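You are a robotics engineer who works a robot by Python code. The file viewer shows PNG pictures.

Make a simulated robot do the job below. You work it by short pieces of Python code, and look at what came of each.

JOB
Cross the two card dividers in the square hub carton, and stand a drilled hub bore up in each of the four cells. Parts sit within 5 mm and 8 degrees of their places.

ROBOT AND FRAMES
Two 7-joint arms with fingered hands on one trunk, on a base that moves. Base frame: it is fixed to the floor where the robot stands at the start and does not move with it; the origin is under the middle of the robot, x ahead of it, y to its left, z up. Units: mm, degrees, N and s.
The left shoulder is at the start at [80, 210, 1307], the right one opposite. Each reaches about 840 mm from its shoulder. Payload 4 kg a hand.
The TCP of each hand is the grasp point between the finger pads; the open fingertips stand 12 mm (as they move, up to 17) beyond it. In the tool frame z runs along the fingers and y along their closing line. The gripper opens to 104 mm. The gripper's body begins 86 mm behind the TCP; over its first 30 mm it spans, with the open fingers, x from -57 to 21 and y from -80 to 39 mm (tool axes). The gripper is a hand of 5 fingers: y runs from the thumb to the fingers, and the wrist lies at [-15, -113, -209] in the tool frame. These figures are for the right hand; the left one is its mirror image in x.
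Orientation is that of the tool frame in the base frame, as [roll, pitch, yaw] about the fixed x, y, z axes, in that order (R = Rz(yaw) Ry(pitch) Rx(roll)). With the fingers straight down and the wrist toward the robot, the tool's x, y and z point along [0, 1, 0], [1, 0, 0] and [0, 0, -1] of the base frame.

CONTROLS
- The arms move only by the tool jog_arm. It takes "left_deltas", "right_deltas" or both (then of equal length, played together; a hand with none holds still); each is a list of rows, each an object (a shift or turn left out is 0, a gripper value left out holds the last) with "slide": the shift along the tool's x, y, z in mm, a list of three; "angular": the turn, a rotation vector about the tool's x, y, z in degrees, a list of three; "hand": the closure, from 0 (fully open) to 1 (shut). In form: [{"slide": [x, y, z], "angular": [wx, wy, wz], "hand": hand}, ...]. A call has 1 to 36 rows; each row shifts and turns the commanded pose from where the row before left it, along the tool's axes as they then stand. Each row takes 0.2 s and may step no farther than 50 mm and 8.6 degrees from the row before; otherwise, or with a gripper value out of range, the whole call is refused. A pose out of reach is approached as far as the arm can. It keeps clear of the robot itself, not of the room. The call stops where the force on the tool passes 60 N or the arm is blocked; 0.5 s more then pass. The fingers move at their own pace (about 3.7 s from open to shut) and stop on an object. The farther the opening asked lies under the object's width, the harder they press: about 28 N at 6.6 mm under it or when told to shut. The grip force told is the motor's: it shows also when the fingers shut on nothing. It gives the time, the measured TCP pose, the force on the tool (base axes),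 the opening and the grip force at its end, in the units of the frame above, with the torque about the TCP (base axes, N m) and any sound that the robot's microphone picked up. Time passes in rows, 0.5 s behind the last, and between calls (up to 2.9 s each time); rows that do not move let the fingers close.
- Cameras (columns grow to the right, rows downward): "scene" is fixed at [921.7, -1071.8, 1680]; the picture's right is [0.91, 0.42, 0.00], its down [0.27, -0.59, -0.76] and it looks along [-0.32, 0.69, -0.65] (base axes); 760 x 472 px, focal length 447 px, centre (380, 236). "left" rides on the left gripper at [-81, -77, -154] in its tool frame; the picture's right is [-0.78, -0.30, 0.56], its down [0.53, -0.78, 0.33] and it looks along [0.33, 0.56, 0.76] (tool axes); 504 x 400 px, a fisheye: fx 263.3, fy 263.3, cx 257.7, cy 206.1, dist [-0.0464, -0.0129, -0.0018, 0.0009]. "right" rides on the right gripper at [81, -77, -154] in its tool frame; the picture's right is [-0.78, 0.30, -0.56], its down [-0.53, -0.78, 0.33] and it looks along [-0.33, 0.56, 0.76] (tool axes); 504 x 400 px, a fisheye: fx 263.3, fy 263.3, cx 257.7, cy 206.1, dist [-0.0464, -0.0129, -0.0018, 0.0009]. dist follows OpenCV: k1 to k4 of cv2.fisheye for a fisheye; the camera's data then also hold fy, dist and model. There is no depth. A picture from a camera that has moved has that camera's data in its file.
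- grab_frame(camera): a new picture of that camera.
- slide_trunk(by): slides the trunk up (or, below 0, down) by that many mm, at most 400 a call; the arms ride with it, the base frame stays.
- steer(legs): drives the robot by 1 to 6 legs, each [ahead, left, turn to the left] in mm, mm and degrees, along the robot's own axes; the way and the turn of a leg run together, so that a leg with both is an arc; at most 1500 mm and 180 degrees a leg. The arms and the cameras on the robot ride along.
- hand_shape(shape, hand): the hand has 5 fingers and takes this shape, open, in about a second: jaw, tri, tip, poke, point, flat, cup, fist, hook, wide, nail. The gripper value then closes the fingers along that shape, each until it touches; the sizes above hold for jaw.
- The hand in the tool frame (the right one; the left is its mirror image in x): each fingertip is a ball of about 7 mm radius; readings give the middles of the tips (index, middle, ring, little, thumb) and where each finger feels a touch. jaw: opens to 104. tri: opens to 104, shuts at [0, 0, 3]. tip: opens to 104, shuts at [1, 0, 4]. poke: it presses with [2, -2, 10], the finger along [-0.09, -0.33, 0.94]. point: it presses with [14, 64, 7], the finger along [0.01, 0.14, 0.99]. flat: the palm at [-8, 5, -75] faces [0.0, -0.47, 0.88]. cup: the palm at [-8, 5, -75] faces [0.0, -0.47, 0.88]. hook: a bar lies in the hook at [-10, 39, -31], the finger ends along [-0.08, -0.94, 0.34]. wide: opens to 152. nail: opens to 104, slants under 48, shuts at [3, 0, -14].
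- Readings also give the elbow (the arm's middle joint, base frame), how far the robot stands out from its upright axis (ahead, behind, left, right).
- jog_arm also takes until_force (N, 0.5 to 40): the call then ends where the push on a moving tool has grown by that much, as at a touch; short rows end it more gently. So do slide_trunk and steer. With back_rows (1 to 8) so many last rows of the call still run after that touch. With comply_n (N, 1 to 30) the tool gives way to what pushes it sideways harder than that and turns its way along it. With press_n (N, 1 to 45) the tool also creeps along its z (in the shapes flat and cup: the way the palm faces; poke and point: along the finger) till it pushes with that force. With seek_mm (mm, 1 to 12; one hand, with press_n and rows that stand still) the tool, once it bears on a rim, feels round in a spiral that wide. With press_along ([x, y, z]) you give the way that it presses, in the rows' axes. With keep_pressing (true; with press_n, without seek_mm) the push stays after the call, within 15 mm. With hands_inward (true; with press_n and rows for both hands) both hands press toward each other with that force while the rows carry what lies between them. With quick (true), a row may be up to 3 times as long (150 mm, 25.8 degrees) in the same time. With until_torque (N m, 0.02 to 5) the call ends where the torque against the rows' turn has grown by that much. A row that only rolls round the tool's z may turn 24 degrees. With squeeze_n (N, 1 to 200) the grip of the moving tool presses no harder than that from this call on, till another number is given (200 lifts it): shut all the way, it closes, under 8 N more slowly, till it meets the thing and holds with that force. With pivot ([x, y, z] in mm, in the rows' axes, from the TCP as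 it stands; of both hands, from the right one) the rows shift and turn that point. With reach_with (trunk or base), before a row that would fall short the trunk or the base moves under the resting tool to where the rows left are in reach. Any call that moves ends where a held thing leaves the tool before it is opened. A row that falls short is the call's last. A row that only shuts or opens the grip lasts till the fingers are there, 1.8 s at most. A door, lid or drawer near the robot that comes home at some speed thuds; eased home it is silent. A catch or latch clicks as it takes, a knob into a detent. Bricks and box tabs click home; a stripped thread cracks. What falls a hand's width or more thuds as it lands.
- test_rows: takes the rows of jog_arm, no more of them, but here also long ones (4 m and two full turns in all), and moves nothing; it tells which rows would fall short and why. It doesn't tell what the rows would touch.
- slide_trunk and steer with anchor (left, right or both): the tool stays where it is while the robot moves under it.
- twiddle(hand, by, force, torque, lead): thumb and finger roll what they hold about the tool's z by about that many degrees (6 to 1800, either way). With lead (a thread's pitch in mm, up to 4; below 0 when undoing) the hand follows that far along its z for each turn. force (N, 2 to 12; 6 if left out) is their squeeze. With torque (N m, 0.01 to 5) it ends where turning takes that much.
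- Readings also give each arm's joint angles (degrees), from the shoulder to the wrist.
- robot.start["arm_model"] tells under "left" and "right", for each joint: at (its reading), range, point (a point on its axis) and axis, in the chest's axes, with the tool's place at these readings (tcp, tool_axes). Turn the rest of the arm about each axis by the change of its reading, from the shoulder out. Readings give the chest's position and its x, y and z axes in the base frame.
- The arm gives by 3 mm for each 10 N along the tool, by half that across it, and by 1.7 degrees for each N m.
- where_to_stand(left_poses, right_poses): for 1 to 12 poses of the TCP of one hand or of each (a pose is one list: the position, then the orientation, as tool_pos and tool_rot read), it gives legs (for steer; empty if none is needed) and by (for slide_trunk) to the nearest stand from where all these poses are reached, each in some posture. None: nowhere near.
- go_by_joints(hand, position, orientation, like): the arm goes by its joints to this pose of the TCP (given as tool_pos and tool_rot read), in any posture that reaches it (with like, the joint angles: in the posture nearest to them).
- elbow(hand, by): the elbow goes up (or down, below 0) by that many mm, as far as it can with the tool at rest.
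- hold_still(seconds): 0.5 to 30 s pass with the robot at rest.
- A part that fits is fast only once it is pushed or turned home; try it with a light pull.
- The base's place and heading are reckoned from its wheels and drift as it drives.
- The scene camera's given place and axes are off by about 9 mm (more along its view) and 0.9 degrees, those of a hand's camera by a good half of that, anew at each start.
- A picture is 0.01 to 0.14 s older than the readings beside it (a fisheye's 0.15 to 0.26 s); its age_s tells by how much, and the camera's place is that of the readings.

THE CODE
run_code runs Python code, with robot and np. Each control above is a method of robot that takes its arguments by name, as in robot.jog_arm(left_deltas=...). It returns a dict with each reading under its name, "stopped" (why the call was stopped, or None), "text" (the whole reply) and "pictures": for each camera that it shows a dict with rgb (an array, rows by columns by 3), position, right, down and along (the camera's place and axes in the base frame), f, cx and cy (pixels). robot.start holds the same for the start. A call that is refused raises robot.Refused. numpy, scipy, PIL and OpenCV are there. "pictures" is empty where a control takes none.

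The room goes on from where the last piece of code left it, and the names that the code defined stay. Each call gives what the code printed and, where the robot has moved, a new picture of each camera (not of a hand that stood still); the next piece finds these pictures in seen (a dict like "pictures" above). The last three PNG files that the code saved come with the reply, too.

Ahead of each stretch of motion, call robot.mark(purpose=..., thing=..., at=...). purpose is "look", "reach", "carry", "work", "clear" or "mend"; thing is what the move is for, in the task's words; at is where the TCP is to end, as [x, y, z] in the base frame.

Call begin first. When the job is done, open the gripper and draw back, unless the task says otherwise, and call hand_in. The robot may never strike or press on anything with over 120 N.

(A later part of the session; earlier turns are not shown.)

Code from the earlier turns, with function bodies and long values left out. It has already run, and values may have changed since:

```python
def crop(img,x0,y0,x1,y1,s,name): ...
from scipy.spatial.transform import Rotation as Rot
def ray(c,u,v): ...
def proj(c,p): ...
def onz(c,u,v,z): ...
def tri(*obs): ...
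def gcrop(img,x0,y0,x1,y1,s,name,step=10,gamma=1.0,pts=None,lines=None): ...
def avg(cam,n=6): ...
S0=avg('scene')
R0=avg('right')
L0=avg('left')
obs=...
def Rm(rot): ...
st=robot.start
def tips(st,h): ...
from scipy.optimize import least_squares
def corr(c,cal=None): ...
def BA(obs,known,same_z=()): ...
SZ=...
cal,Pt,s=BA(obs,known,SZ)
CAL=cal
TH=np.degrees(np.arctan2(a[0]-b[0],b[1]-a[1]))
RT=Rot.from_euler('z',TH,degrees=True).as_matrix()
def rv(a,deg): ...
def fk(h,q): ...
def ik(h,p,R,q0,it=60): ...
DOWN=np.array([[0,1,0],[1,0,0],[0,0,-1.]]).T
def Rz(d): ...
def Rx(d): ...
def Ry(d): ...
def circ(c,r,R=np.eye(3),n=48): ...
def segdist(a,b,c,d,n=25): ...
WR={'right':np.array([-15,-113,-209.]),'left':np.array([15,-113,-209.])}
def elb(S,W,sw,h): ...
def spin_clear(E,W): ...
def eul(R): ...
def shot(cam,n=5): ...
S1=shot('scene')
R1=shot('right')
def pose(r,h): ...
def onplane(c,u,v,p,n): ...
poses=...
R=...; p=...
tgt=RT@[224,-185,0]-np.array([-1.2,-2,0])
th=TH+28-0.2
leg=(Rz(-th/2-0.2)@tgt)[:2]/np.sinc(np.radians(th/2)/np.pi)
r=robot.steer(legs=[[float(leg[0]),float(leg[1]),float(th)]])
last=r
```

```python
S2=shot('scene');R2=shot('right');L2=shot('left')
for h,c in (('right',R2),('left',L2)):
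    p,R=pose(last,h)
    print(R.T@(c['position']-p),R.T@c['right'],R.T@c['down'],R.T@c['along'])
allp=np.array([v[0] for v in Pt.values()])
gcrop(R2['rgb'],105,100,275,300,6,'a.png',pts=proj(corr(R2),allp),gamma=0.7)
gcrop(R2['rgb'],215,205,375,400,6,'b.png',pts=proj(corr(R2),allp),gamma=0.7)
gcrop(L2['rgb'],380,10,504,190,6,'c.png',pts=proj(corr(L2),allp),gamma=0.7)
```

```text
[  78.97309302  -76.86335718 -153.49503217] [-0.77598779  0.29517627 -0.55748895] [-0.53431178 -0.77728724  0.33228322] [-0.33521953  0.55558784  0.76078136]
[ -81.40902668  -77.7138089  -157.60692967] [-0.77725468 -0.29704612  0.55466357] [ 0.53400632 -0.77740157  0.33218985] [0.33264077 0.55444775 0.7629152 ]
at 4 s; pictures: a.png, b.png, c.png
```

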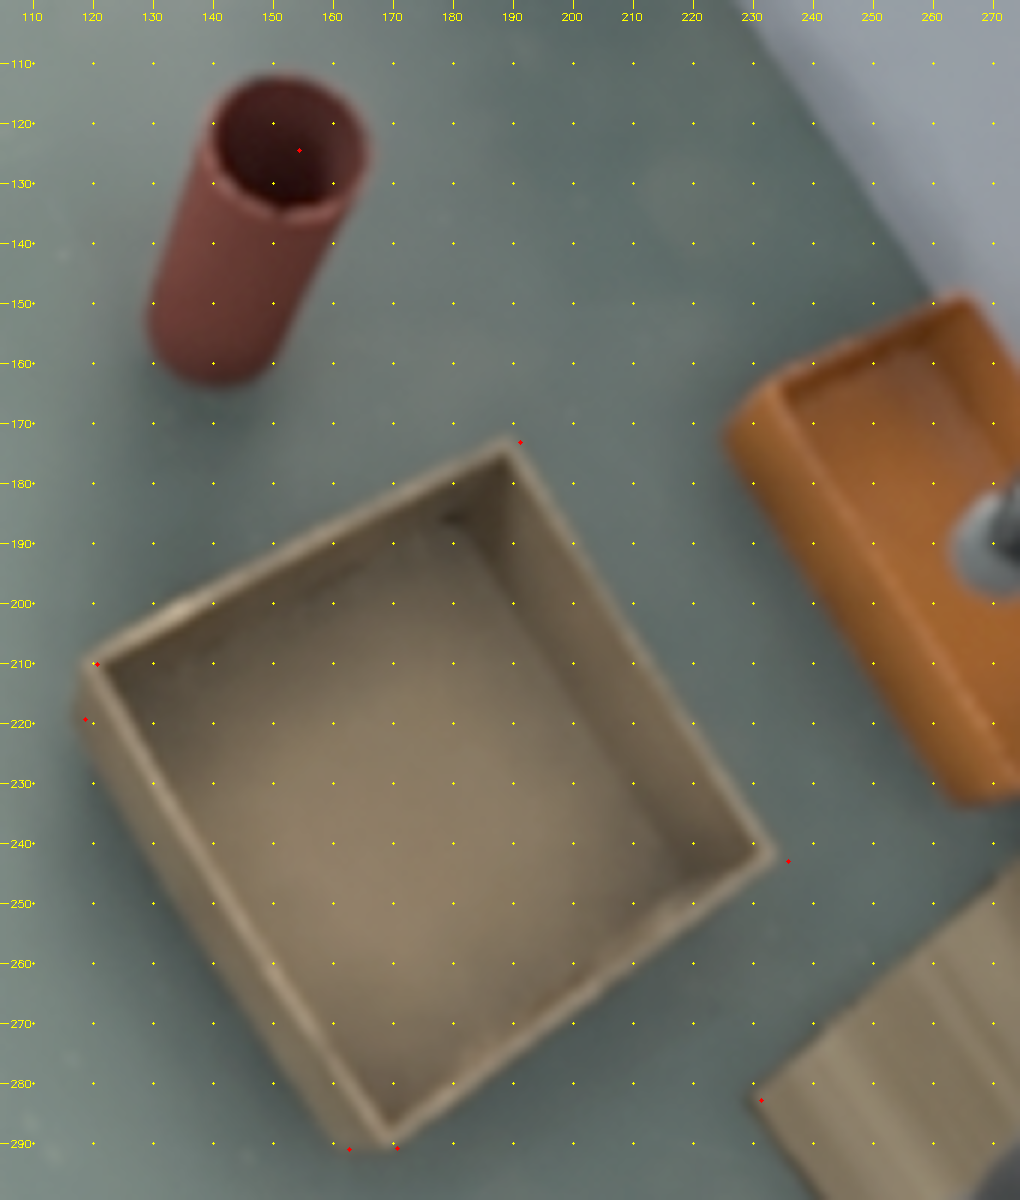

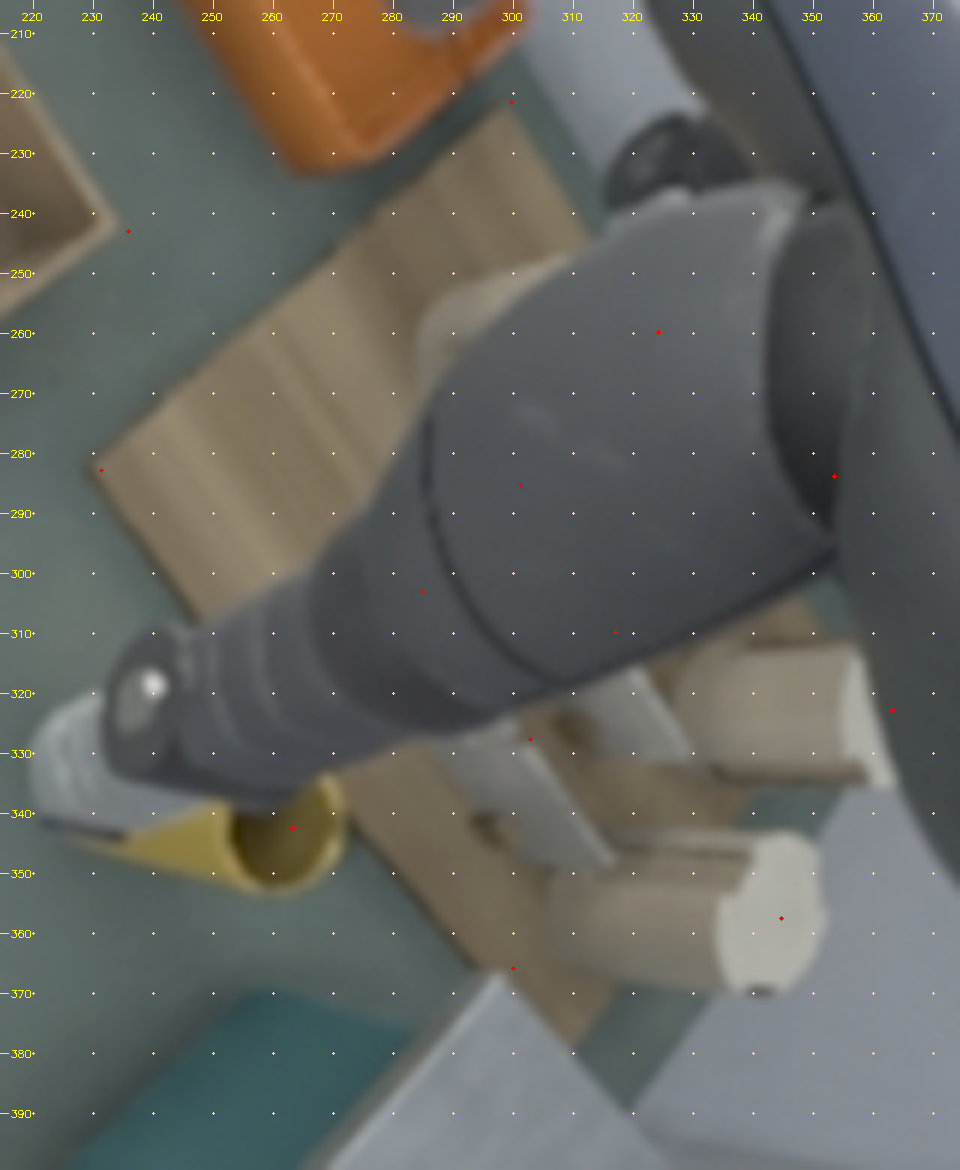

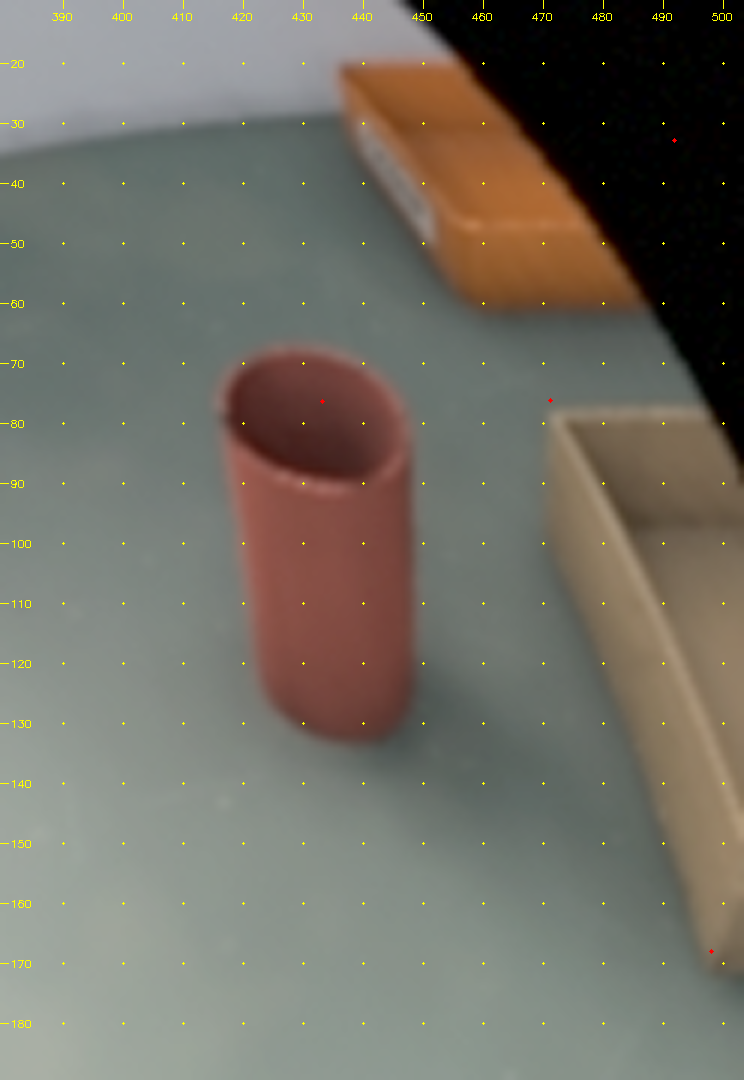

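```python
def orth(A):
    U,_,Vt=np.linalg.svd(A);return U@Vt
MN={'right':(np.array([81,-77,-154.]),orth(np.array([[-0.7767,0.295,-0.5566],[-0.5341,-0.7768,0.3338],[-0.3338,0.5565,0.7609]]).T)),
    'left':(np.array([-81,-77,-154.]),orth(np.array([[-0.7767,-0.295,0.5566],[0.5341,-0.7768,0.3338],[0.3338,0.5565,0.7609]]).T))}
def camtool(c):
    t,M=MN[c['name']];A=orth(np.stack([c['right'],c['down'],c['along']],1));R=A@M.T
    return np.array(c['position'])-R@t,R
def ctips(c,stt=None):
    p,R=camtool(c);return p+np.array((stt or c['st'])[c['name']+'_fingertips'])@R.T
for c in (R0,L0,S0): c['st']={k:v for k,v in st.items() if k not in('pictures','text')}
for c in (R0,L0,R1): c['stand']=0
DR=np.zeros(3)
def drift(p,d): return Rz(d[2])@p+[d[0],d[1],0]
def corr(c,cal=None,dr=None,ve=None):
    e=(cal or CAL)[c['name']]
    if ve is None: ve=c.get('ve')
    if ve is not None: e=e+ve
    A=orth(np.stack([c['right'],c['down'],c['along']],1))
    d=dict(c);pos=np.array(c['position'])+A@e[:3]
    A2=A@Rot.from_rotvec(np.radians(e[3:])).as_matrix()
    if c.get('stand')==0:
        dd=DR if dr is None else dr
        pos=drift(pos,dd);A2=Rz(dd[2])@A2
    d['position']=pos;d['right'],d['down'],d['along']=A2.T
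    return d
tl=ctips(L0);tr=ctips(R0)
known=[(L0,tl[0],239.5,190.5,.7),(L0,tl[1],224.5,201.7,.7),(L0,tl[2],207.5,209,.7),(L0,tl[4],280,332.5,1),
(R0,tr[0],272.5,193,.7),(R0,tr[4],230.5,332.5,1),(R0,tr[2],304.8,213,1),(R1,ctips(R1)[0],270.3,191.2,.7),(R1,ctips(R1)[1],286,203.2,.7),
(S0,tr[4],313.2,157.7,.7),(S0,tl[4],403,118.3,1),(S0,tr[2],350.5,173,1),(S0,tl[0],436.3,125.2,1),(S0,ctips(R1)[1],353.7,171,.7)]
known=[k+(0,) for k in known]
add={'NL':[(R2,117.7,209.3),(L2,498.5,171)],'FL':[(R2,189.5,172.3),(L2,471,77.7)],'FR':[(R2,234.3,242.2)],'NR':[(R2,168.5,291.2)],'redtop':[(R2,152,124),(L2,431.8,79)],
'boardNL':[(R2,229,282)],'boardFL':[(R2,298.7,221.7)],'yeltop':[(R2,262,342.7)],'mFL':[(R2,297.5,366)],'h4':[(R2,342.8,356.8)]}
for k,v in add.items(): obs[k]=obs[k]+v
obs['tabFL']=[(S0,577,137),(R2,161,9),(L2,219.5,90)]
obs['boardNR']=[(S0,505,375),(R2,310.5,379)]
for k in ('btn','sc1','sc2','sc3','sc4'): pass
def BA(obs,known,same_z=()):
    names=list(obs);views={}
    for n in names:
        for c,u,v in obs[n]:
            if c['name']!='scene': views[id(c)]=c
    vi={k:i for i,k in enumerate(views)};nv=len(vi);o=21+6*nv
    x0=np.concatenate([CAL['scene'],CAL['right'],CAL['left'],DR,np.zeros(6*nv)]+[tri(*[(corr(c),u,v) for c,u,v in obs[n]])[0] for n in names])
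    sig=np.array([6,6,12,.55,.55,.55]+[3,3,4,.4,.4,.4]*2+[6,6,1]+[.6,.6,.6,.08,.08,.08]*nv)
    def f(x):
        cal={'scene':x[:6],'right':x[6:12],'left':x[12:18]};dr=x[18:21];r=list(x[:o]/sig);cache={}
        def cc(c):
            if id(c) not in cache: cache[id(c)]=corr(c,cal,dr,x[21+6*vi[id(c)]:27+6*vi[id(c)]] if id(c) in vi else np.zeros(6))
            return cache[id(c)]
        Pn={n:x[o+3*i:o+3+3*i] for i,n in enumerate(names)}
        for n in names:
            for c,u,v in obs[n]: r+=list((proj(cc(c),Pn[n])[0]-[u,v])/0.4)
        for c,p,u,v,s,sd in known: r+=list((proj(corr(c,cal,dr,np.zeros(6)),drift(p,dr) if sd==0 else p)[0]-[u,v])/s)
        for g in same_z:
            z=np.array([Pn[n][2] for n in g]); r+=list((z-z.mean())/0.3)
        return np.array(r)
    s=least_squares(f,x0,loss='soft_l1',f_scale=1.5,max_nfev=25)
    x=s.x; C=np.linalg.inv(s.jac.T@s.jac); sd=np.sqrt(np.diag(C))
    for k,i in vi.items(): views[k]['ve']=x[21+6*i:27+6*i]
    return {'scene':x[:6],'right':x[6:12],'left':x[12:18]},x[18:21],{n:(x[o+3*i:o+3+3*i].round(1),sd[o+3*i:o+3+3*i].round(1)) for i,n in enumerate(names)},s
SZ[2]=('NLb','NRb','tabNL','tabFL');SZ[3]=('boardNL','boardFL','boardNR')
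CAL,DR,Pt,s=BA(obs,known,SZ)
print({k:v.round(2) for k,v in CAL.items()},DR, np.abs(s.fun).max(), s.cost)
for k,v in Pt.items(): print(k,(v[0]@RT).round(1),v[1])
r=robot.slide_trunk(by=-90);last=r;print(r['text'])
```

```text
{'scene': array([-5.89,  9.76,  3.38,  0.19,  0.4 ,  0.18]), 'right': array([ 0.48, -3.58, -1.19, -0.57, -0.67, -0.64]), 'left': array([ 4.17, -0.14,  2.13, -0.25,  0.17,  0.08])} [-5.06226664 -0.09507554  0.27011169] 39.857159803104096 135.02552117276701
NL [705.1 -67.8 818.8] [1.3 1.1 1.8]
FL [863.1 -68.3 818.9] [1.6 1.2 1.8]
FR [ 863.2 -225.8  818.8] [1.7 1.2 1.8]
NR [ 705.2 -225.5  818.8] [1.4 1.1 1.8]
NLb [707.3 -69.  760.9] [1.6 1.2 2.1]
NRb [ 705.7 -223.8  760.9] [1.7 1.3 2.1]
boardNL [ 831.2 -291.7  767. ] [1.8 1.3 2.2]
redtop [817.6  30.6 871. ] [1.5 1.2 1.7]
yeltop [ 763.9 -385.   869.6] [1.6 1.4 1.8]
h1 [ 997.5 -368.   860.4] [2.4 1.9 2.1]
h2 [1043.1 -477.4  860.5] [2.7 2.1 2.1]
h3 [1004.8 -580.1  860.5] [2.7 2.3 2.1]
h4 [ 895.8 -588.1  860.4] [2.3 2.1 2.1]
mFL [ 779.3 -464.9  890.4] [1.8 1.7 1.8]
pin [ 669.  -574.7  998. ] [1.9 2.  1.6]
d1slot [ 877.3 -460.7  821.6] [2.2 1.8 2.1]
d2slot [ 936.1 -460.6  821.6] [2.4 1.9 2.1]
d1L [ 876.2 -385.5  821.4] [2.1 1.7 2.1]
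d2L [ 936.4 -386.3  821.6] [2.2 1.6 2.1]
boardFL [1089.9 -291.2  767.1] [2.7 1.9 2.2]
tabNL [508.3 601.4 760.9] [3.  5.3 2.1]
btn [-113.4 -156.9  257.1] [4.7 3.4 6.3]
sc1 [  42.6 -214.2  253.8] [3.5 2.9 4.9]
sc2 [ 181.3 -125.3  253.9] [2.8 2.4 4.9]
sc3 [218.4  51.1 253.8] [2.8 2.5 4.9]
sc4 [126.2 186.8 253.8] [3.5 2.9 4.9]
tabFL [1124.4  591.9  760.9] [3.  4.7 2.1]
boardNR [ 836.5 -630.1  767.1] [3.5 2.5 2.2]
t: 6.2
left_tool_pos: [498.9, 332.9, 918.7]
left_tool_rot: [-180.0, -0.1, 129.6]
left_contact_force: [-0.2, -0.2, 0.1]
left_moment: [-0.01, 0.04, -0.01]
left_opening: 102.1
left_gripper_force: 0.0
left_shape: tri
left_fingertips: [[-9.0, 57.0, 3.0], [9.3, 58.8, 3.9], [24.6, -7.1, -55.3], [36.3, -8.6, -62.0], [0.0, -59.4, 1.9]]
left_joint angles: [4.7, 17.1, -3.5, 111.7, 1.6, -91.8, -0.4]
left_elbow: [228.6, 129.3, 926.1]
right_tool_pos: [742.7, -57.6, 1000.3]
right_tool_rot: [-179.9, 0.0, 129.7]
right_contact_force: [1.1, -0.5, 0.8]
right_moment: [-0.01, 0.01, -0.02]
right_opening: 101.9
right_gripper_force: 0.0
right_shape: tri
right_fingertips: [[8.5, 58.1, 3.1], [-9.1, 58.6, 4.1], [-24.2, -7.4, -55.7], [-36.4, -9.2, -61.8], [-0.5, -59.4, 2.2]]
right_joint angles: [-16.7, 29.7, 35.3, 126.2, -5.1, -115.4, -23.9]
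right_elbow: [517.2, -127.9, 950.3]
trunk travel left (down, up): [-592.0, 248.0]
robot x, y, heading: [256.2, -131.7, 39.8]
stands out: [562.0, 270.0, 280.0, 316.0]
chest position: [257.8, -130.3, 1217.5]
chest axes: [[0.7697, 0.6384, -0.0021], [-0.6384, 0.7697, -0.0001], [0.0016, 0.0014, 1.0]]
at 6 s; pictures: scene, right, left
```

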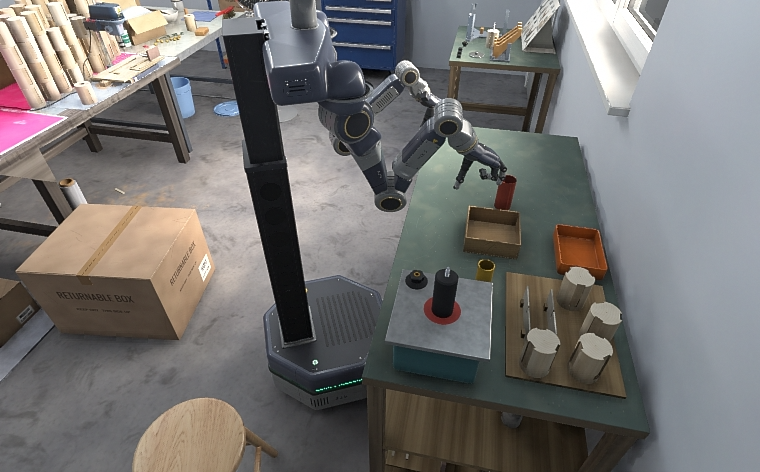

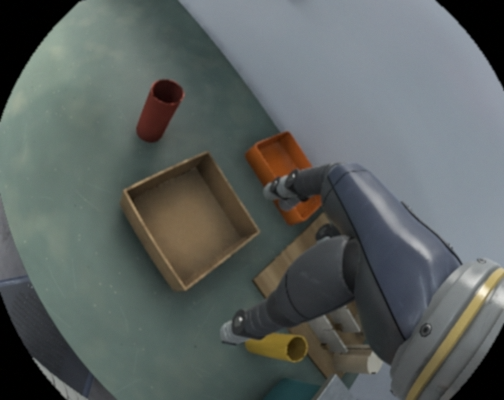

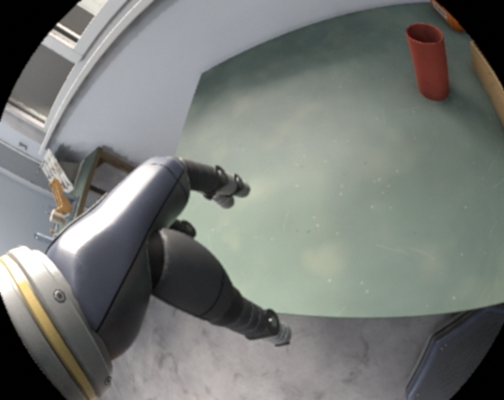

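```python
R3=shot('right');L3=shot('left');S3=shot('scene')
def cmp(c):
    h=c['name'];p,R=pose(c['st'],h);pc,Rc_=camtool(c)
    q=c['st'][h+'_joint angles'];pf,Rf,_,_=fk(h,q);CA=np.array(c['st']['chest axes']).T;pf=CA@pf+c['st']['chest position']
    print(h,'read',p,'cam',pc.round(1),'fk',pf.round(1),'drot',np.degrees(Rot.from_matrix(Rc_@R.T).as_rotvec()).round(2))
for c in (R0,R1,R2,R3,L0,L2,L3): cmp(c)
def resid(obs,thr=0.9):
    for n in obs:
        for c,u,v in obs[n]:
            e=proj(corr(c),Pt[n][0])[0]-[u,v]
            if np.abs(e).max()>thr: print(n,c['name'],(u,v),e.round(1))
resid(obs)
allp=np.array([v[0] for v in Pt.values()])
gcrop(R3['rgb'],110,140,275,305,6,'a.png',pts=proj(corr(R3),allp),gamma=0.7)
gcrop(R3['rgb'],235,200,395,400,5,'b.png',pts=proj(corr(R3),allp),gamma=0.7)
gcrop(R2['rgb'],40,0,200,60,5,'c.png',pts=proj(corr(R2),allp),gamma=0.7)
```

```text
right read [ 422.3 -252.5 1089.6] cam [ 423.7 -253.8 1087.9] fk [ 422.4 -253.8 1089.3] drot [ 0.08 -0.06  0.03]
right read [ 422.1 -252.3 1089.5] cam [ 423.5 -253.6 1087.9] fk [ 422.  -253.5 1089.3] drot [ 0.08 -0.    0.01]
right read [ 742.   -54.7 1088.6] cam [ 743.4  -56.5 1088.1] fk [ 741.5  -57.8 1088.5] drot [-0.1  -0.02 -0.02]
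right read [ 742.7  -57.6 1000.3] cam [741.7 -58.2 998.6] fk [ 742.   -57.9 1000.7] drot [-0.11  0.    0.1 ]
left read [ 486.   203.2 1007.4] cam [ 487.   201.9 1009.5] fk [ 484.3  202.3 1007.8] drot [ 0.04 -0.16  0.06]
left read [ 500.1  334.5 1006.9] cam [ 499.7  333.3 1010.2] fk [ 498.3  333.  1007.6] drot [-0.16  0.08 -0.03]
left read [498.9 332.9 918.7] cam [498.  333.5 920.9] fk [497.8 333.3 919.2] drot [-0.16  0.17  0.03]
NL right (113.3, 77) [-1.4 -0.2]
NL left (498.5, 171) [  5.3 -15.9]
boardNR scene (505, 375) [ 2.6 -0. ]
boardNR right (310.5, 379) [-1.2  0.9]
at 6 s; pictures: a.png, b.png, c.png
```

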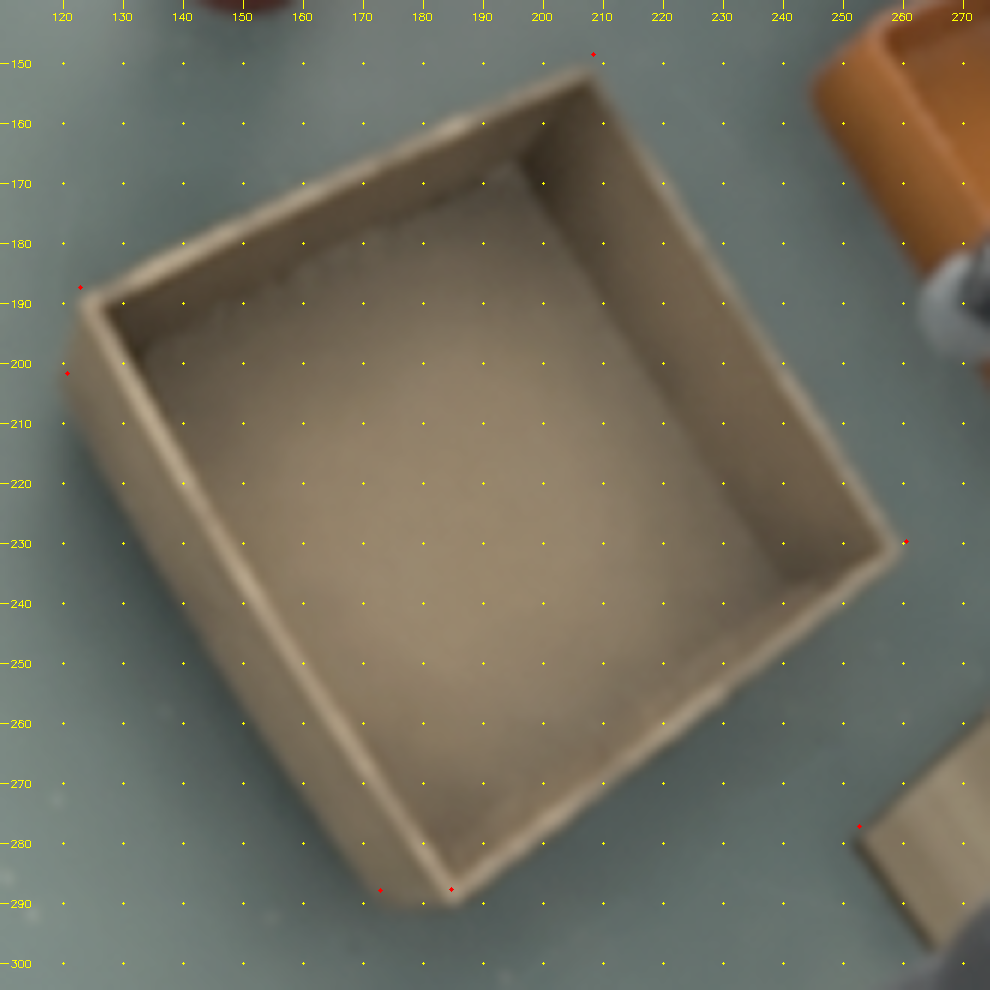

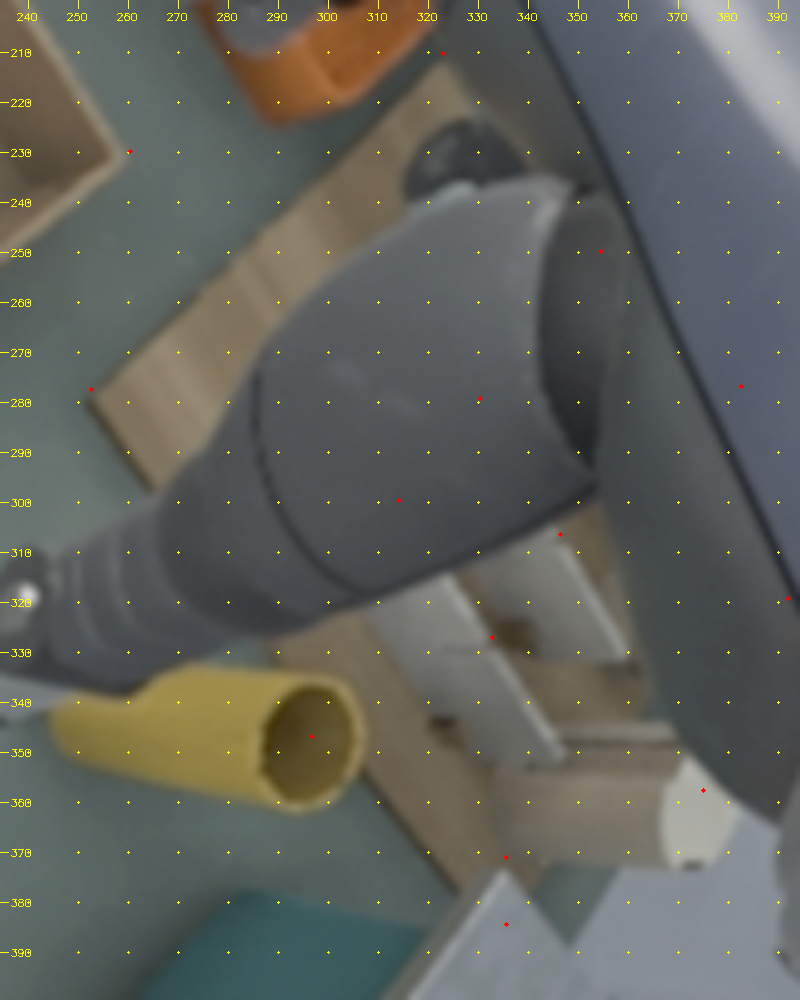

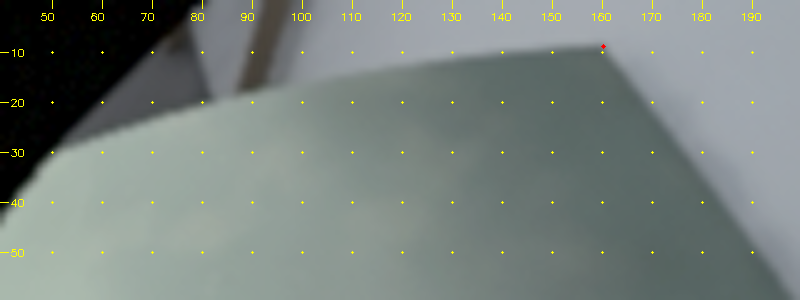

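```python
OFF={'right':np.array([-1.3,0.2,1.2]),'left':np.array([-0.4,-0.2,-2.3])}
def rmean(Rs): return Rot.from_matrix(Rs).mean().as_matrix()
def fuse(c):
    h=c['name']
    if 'raw' not in c: c['raw']=camtool(c)
    pc,Rc_=c['raw'];p,R=pose(c['st'],h)
    Rf=rmean([R,Rc_]);pf=(p+pc-Rf@OFF[h])/2
    t,M=MN[h];c['position']=pf+Rf@t;c['right'],c['down'],c['along']=(Rf@M).T
    c['dt']=R.T@(pc-p)
    return c
for c in (R0,R1,R2,R3,L0,L2,L3): fuse(c);c.pop('ve',None)
_shot=shot
VIEWS=[R0,R2,R3,L0,L2,L3]
def shot(cam,n=5):
    c=_shot(cam,n)
    if cam!='scene': fuse(c);VIEWS.append(c)
    return c
tl=ctips(L0);tr=ctips(R0)
known=[(L0,tl[0],239.5,190.5,.7),(L0,tl[1],224.5,201.7,.7),(L0,tl[2],207.5,209,.7),(L0,tl[4],280,332.5,1),
(R0,tr[0],272.5,193,.7),(R0,tr[4],230.5,332.5,1),(R0,tr[2],304.8,213,1),(R1,ctips(R1)[0],270.3,191.2,.7),(R1,ctips(R1)[1],286,203.2,.7),
(S0,tr[4],313.2,157.7,.7),(S0,tl[4],403,118.3,1),(S0,tr[2],350.5,173,1),(S0,tl[0],436.3,125.2,1),(S0,ctips(R1)[1],353.7,171,.7)]
known=[k+(0,) for k in known]
obs['NL']=[o for o in obs['NL'] if o[0] is not L2];obs.pop('boardNR');SZ[3]=('boardNL','boardFL')
add={'NL':[(R3,122.5,189)],'FL':[(R3,208,150)],'FR':[(R3,260.3,231.7)],'NR':[(R3,184.6,291)],'boardNL':[(R3,252.3,279.8)],'boardFL':[(R3,323,211.5)],'yeltop':[(R3,296.3,348.5)],'mFL':[(R3,335.3,373)]}
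for k,v in add.items(): obs[k]=obs[k]+v
CAL,DR,Pt,s=BA(obs,known,SZ)
print({k:v.round(2) for k,v in CAL.items()},DR, np.abs(s.fun).max(), s.cost);resid(obs)
for k,v in Pt.items(): print(k,(v[0]@RT).round(1),v[1])

from scipy.interpolate import PchipInterpolator
CMD={'right':camtool(R3),'left':camtool(L3)}   # tracked pose, base frame
GR={'right':0.,'left':0.}
def T(p,R=None): return (RT@np.array(p,float),RT@R)
def cur(h): return CMD[h][0]@RT, RT.T@CMD[h][1]
def clos(mm): return float(np.clip(1-mm/104.,0,1))
def dense(h,wps,blend=0.35):
    # waypoints in table frame; smooth corner-rounded curve
    P=[cur(h)]+[(np.array(p,float),R) for p,R in wps]
    L=[max(np.linalg.norm(b[0]-a[0]),np.degrees(Rot.from_matrix(b[1]@a[1].T).magnitude())*5.8,1e-3) for a,b in zip(P,P[1:])]
    s=np.r_[0,np.cumsum(L)];ss=np.linspace(0,s[-1],400)
    Q=np.array([Rot.from_matrix(R).as_quat() for p,R in P])
    for i in range(1,len(Q)):
        if Q[i]@Q[i-1]<0: Q[i]*=-1
    from scipy.spatial.transform import Slerp
    sl_=Slerp(s,Rot.from_quat(Q))
    def at(x):
        x=min(max(x,0),s[-1]);q=sl_(x).as_quat();i=min(np.searchsorted(s,x),len(s)-1)
        if q@Q[i]<0:q=-q
        return np.r_[[np.interp(x,s,[p[0][k] for p in P]) for k in range(3)],q]
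    X=np.array([at(x) for x in ss])
    for i in range(1,len(P)-1):
        b=blend*min(L[i-1],L[i]);m=np.abs(ss-s[i])<b;t=((ss[m]-s[i]+b)/(2*b))[:,None]
        X[m]=(1-t)**2*at(s[i]-b)+2*t*(1-t)*at(s[i])+t*t*at(s[i]+b)
    return ss,X
def prof(n,ramp=2.5):
    k=np.arange(n)+0.5;v=np.minimum(1,np.minimum(k,n-k)/ramp);return np.cumsum(v)/v.sum()
def plan(step=40,n=None,blend=0.35,grip={},**kw):
    D={h:dense(h,w,blend) for h,w in kw.items()}
    if n is None:
        n=1
        while max(np.diff(np.r_[0,prof(n)]).max()*d[0][-1] for d in D.values())>step: n+=1
    out={}
    for h,(ss,X) in D.items():
        p0,R0_=cur(h);rows=[];ps=[]
        for f in prof(n):
            x=np.array([np.interp(f*ss[-1],ss,X[:,k]) for k in range(7)]);p=x[:3];R=Rot.from_quat(x[3:]).as_matrix()
            row={'slide':[round(float(a),3) for a in R0_.T@(p-p0)],'angular':[round(float(a),3) for a in np.degrees(Rot.from_matrix(R0_.T@R).as_rotvec())]}
            rows.append(row);ps.append((p,R));p0,R0_=p,R
        if h in grip:
            g=grip[h];i0=0
            if isinstance(g,tuple): g,i0=g
            rows[min(i0,n-1)]['hand']=g
        out[h]=(rows,ps)
    return out
def test(pl): print(robot.test_rows(**{h+'_deltas':v[0] for h,v in pl.items()})['text'])
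def sim(pl):
    CA=np.array(last['chest axes']).T;cp=np.array(last['chest position'])
    for h,(rows,ps) in pl.items():
        q=np.array(last[h+'_joint angles']);mc=1e9;me=0
        for p,R in ps:
            q,e=ik(h,CA.T@(RT@p-cp),orth(CA.T@RT@R),q);P=(fk(h,q)[2]@CA.T+cp)@RT
            mc=min(mc,spin_clear(P[3],P[5]));me=max(me,e)
        print(h,len(rows),'rows q',q.round(0),'elbow',P[3].round(0),'wrist',P[5].round(0),'spindle',round(mc),'err',round(me,1))
def show(r,hs=('left','right')):
    print('t',r['t'],'stopped',r['stopped'],'chest z',r['chest position'][2])
    for h in hs:
        p,R=pose(r,h);pc,Rc_=CMD[h]
        print(h,'pos',(p@RT).round(1),'trk',(pc@RT).round(1),'drot',np.degrees(Rot.from_matrix(RT.T@R@Rc_.T@RT).as_rotvec()).round(1),'F',(np.array(r[h+'_contact_force'])@RT).round(1),'M',(np.array(r[h+'_moment'])@RT).round(2),'open',r[h+'_opening'],'gf',r[h+'_gripper_force'],'\n   q',r[h+'_joint angles'],'elb',(np.array(r[h+'_elbow'])@RT).round(0),'tips',[r[h+'_fingertips'][i] for i in (0,1,4)])
    for k in r:
        if k not in robot.start: print('  *',k,r[k])
def upd(r,hs,w=0.3):
    for h in hs:
        p,R=pose(r,h);pc,Rc_=CMD[h]
        ww=1.0 if (r['stopped'] or np.linalg.norm(p-pc)>5) else w
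        CMD[h]=(pc+ww*(p-pc),Rot.from_rotvec(ww*Rot.from_matrix(R@Rc_.T).as_rotvec()).as_matrix()@Rc_)
def run(pl,pad=0,w=0.3,**kw):
    global last
    r=robot.jog_arm(**{h+'_deltas':v[0]+[{} for i in range(pad)] for h,v in pl.items()},**kw);last=r
    for h,v in pl.items(): CMD[h]=T(*v[1][-1])
    show(r,tuple(pl));upd(r,pl,w)
    return r
def mark(purpose,thing,p): robot.mark(purpose=purpose,thing=thing,at=[round(float(a),1) for a in RT@np.array(p,float)])
print(cur('right'),cur('left'))
pl=plan(right=[([870,-425,930],DOWN),([877,-438,875],DOWN)],grip={'right':clos(34)});sim(pl);test(pl)
```

```text
{'scene': array([-6.55,  4.69,  7.21,  0.04,  0.45,  0.22]), 'right': array([ 0.03, -3.22,  0.24, -0.51, -0.54, -0.77]), 'left': array([ 3.55,  0.65,  1.7 , -0.01,  0.32, -0.02])} [-3.50597744  0.27415247  0.22559532] 2.805892674563175 46.760086573525776
NL right (113.3, 77) [-1.1 -0.5]
NR right (170.5, 103) [1. 0.]
NL [705.2 -68.9 820.5] [1.  1.  1.6]
FL [861.9 -69.  820.5] [1.4 1.1 1.6]
FR [ 862.3 -226.   820.5] [1.5 1.1 1.6]
NR [ 704.8 -226.3  820.5] [1.1 1.  1.6]
NLb [706.9 -69.8 762.4] [1.5 1.2 2. ]
NRb [ 705.5 -224.2  762.4] [1.5 1.2 2. ]
boardNL [ 830.2 -292.1  768.9] [1.6 1.2 2. ]
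redtop [817.2  30.1 870.9] [1.3 1.1 1.6]
yeltop [ 763.3 -384.1  871.3] [1.5 1.3 1.6]
h1 [ 995.9 -367.6  862.6] [2.3 1.9 1.9]
h2 [1041.3 -476.5  862.7] [2.5 2.  1.9]
h3 [1003.2 -578.7  862.7] [2.6 2.2 1.9]
h4 [ 894.7 -586.5  862.6] [2.2 2.  1.8]
mFL [ 778.4 -463.9  892.3] [1.6 1.6 1.6]
pin [ 668.4 -572.8  999.9] [1.7 1.8 1.4]
d1slot [ 876.1 -460.   823.8] [2.1 1.8 1.9]
d2slot [ 934.7 -459.9  823.8] [2.2 1.8 1.9]
d1L [ 874.9 -385.1  823.7] [1.9 1.6 1.9]
d2L [ 934.8 -386.   823.9] [2.1 1.6 1.9]
boardFL [1088.6 -291.   768.9] [2.5 1.7 2. ]
tabNL [509.9 592.7 762.4] [2.7 4.8 2. ]
btn [-109.6 -159.2  261.9] [4.3 3.3 6.1]
sc1 [  45.1 -215.7  257.6] [3.1 2.8 4.7]
sc2 [ 183.4 -127.3  257.6] [2.4 2.3 4.7]
sc3 [220.7  48.  257.5] [2.4 2.4 4.7]
sc4 [129.6 183.2 257.6] [3.1 2.8 4.7]
tabFL [1122.7  587.9  762.4] [2.9 4.5 2. ]
(array([ 712.98155392, -212.34267004, 1000.04467654]), array([[-4.63236319e-01,  8.86233038e-01, -1.76525347e-03],
       [ 8.86234475e-01,  4.63233538e-01, -1.77316610e-03],
       [-7.53713766e-04, -2.38582342e-03, -9.99996870e-01]])) (array([557.42021287, 221.00290795, 918.65657091]), array([[-4.61176797e-01,  8.87304585e-01, -2.55627460e-03],
       [ 8.87306756e-01,  4.61179415e-01,  5.17220784e-04],
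       [ 1.63783360e-03, -2.02966950e-03, -9.99996599e-01]]))
right 11 rows q [ 14.  36.  47.  85.  -6. -79. -35.] elbow [ 548. -278.  968.] wrist [ 763. -453. 1084.] spindle 104 err 0.0
every row is in reach
right fingertips at the last pose, as now bent (base frame): [[1004.0, -223.0, 871.0], [1008.0, -240.0, 870.0], [947.0, -269.0, 929.0], [948.0, -281.0, 936.0], [890.0, -256.0, 872.0]]
at 6 s; pictures: scene
```

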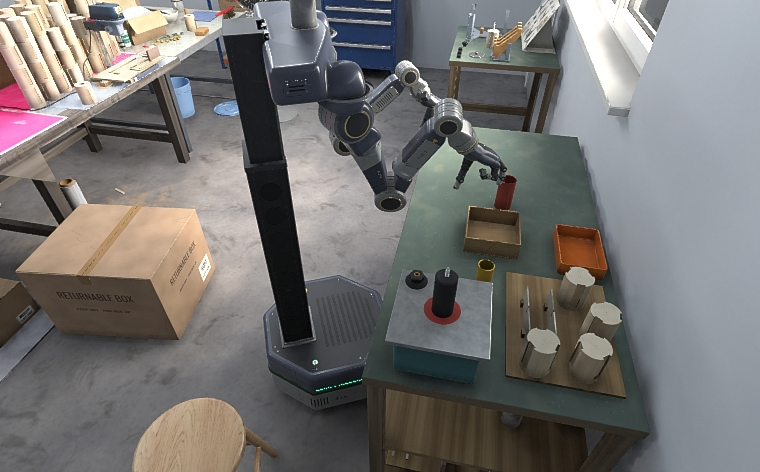

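```python
mark('reach','card divider',[876,-435,816])
pl=plan(right=[([872,-428,935],DOWN),([876,-435,875],DOWN)],grip={'right':clos(34)})
r=run(pl)
R4=shot('right');cmp(R4)
allp=np.array([v[0] for v in Pt.values()])
gcrop(R4['rgb'],130,90,340,330,5,'a.png',pts=proj(corr(R4),allp),gamma=0.7)
```

```text
t 9.4 stopped None chest z 1218.3
right pos [ 875.3 -435.8  874.7] trk [ 876. -435.  875.] drot [ 0.2 -0.  -0.3] F [ 0.9 -0.8 -0.3] M [-0.03 -0.03  0.01] open 35.6 gf 0.0 
   q [14.2, 35.4, 46.1, 86.0, -4.8, -79.6, -34.4] elb [ 544. -281.  968.] tips [[9.0, 23.7, 3.9], [-8.8, 23.6, 3.8], [0.3, -24.5, 3.2]]
  * right joints allow a turn about the tool's z of [150.0, -110.0]
right read [ 947.4 -241.8  874.7] cam [ 947.7 -241.6  875. ] fk [ 947.3 -243.2  876.6] drot [0.   0.04 0.1 ]
at 9 s; pictures: scene, right, a.png
```

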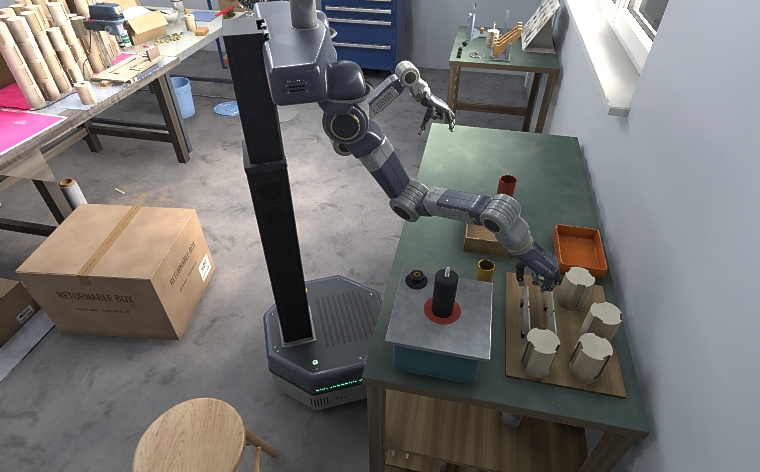

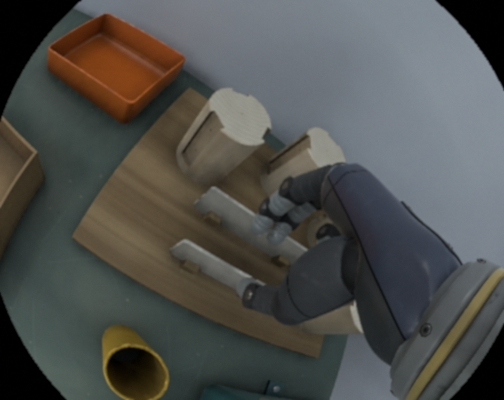

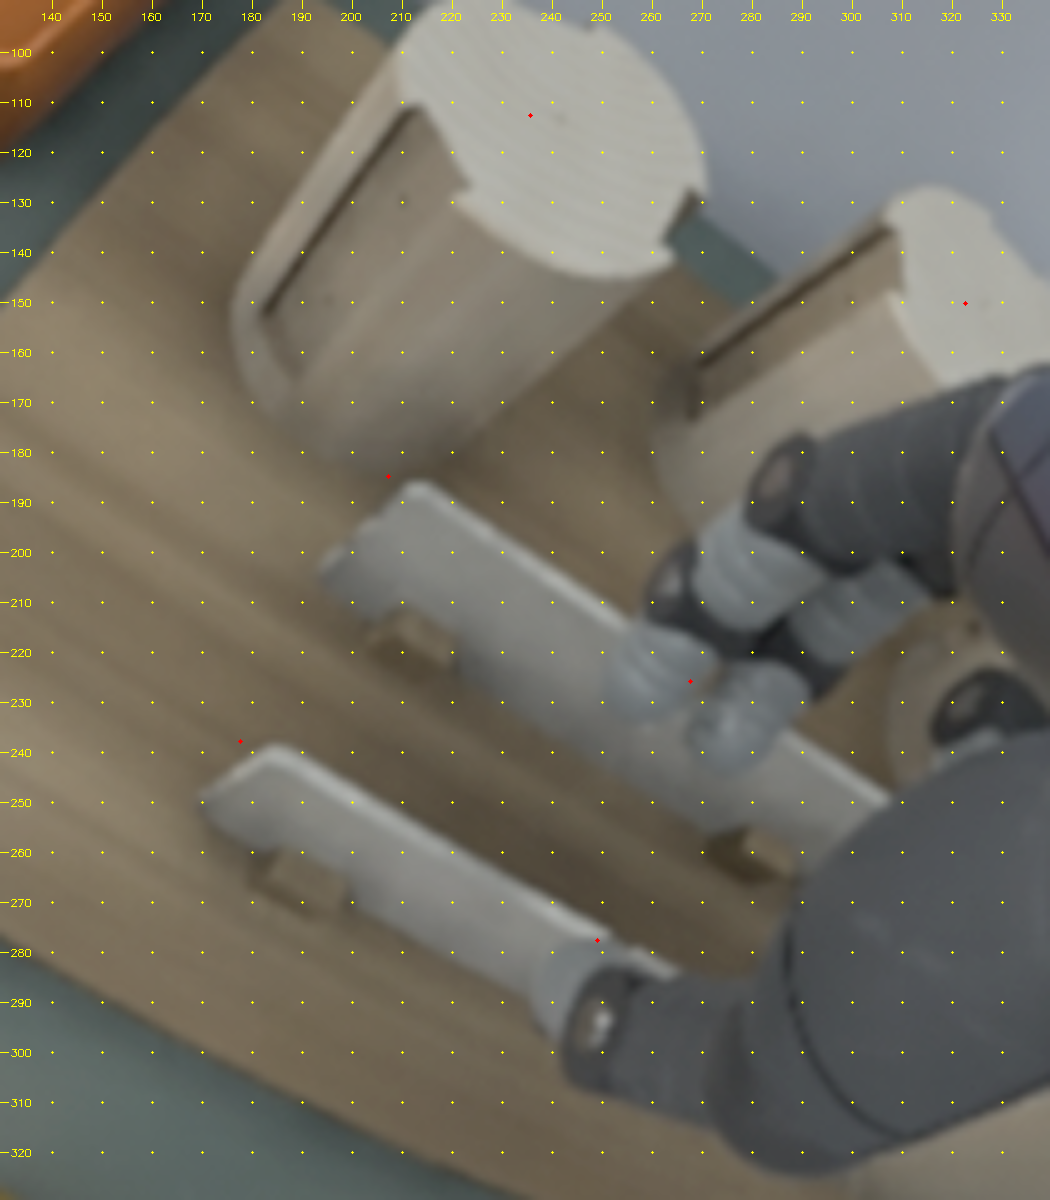

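```python
gcrop(R4['rgb'],0,70,220,260,5,'a.png',pts=proj(corr(R4),allp),gamma=0.7)
gcrop(R4['rgb'],90,270,360,400,4,'b.png',pts=proj(corr(R4),allp),gamma=0.7)
gcrop(R4['rgb'],160,175,300,310,8,'c.png',pts=proj(corr(R4),ctips(R4)),gamma=0.8)
```

```text
at 9 s; pictures: a.png, b.png, c.png
```

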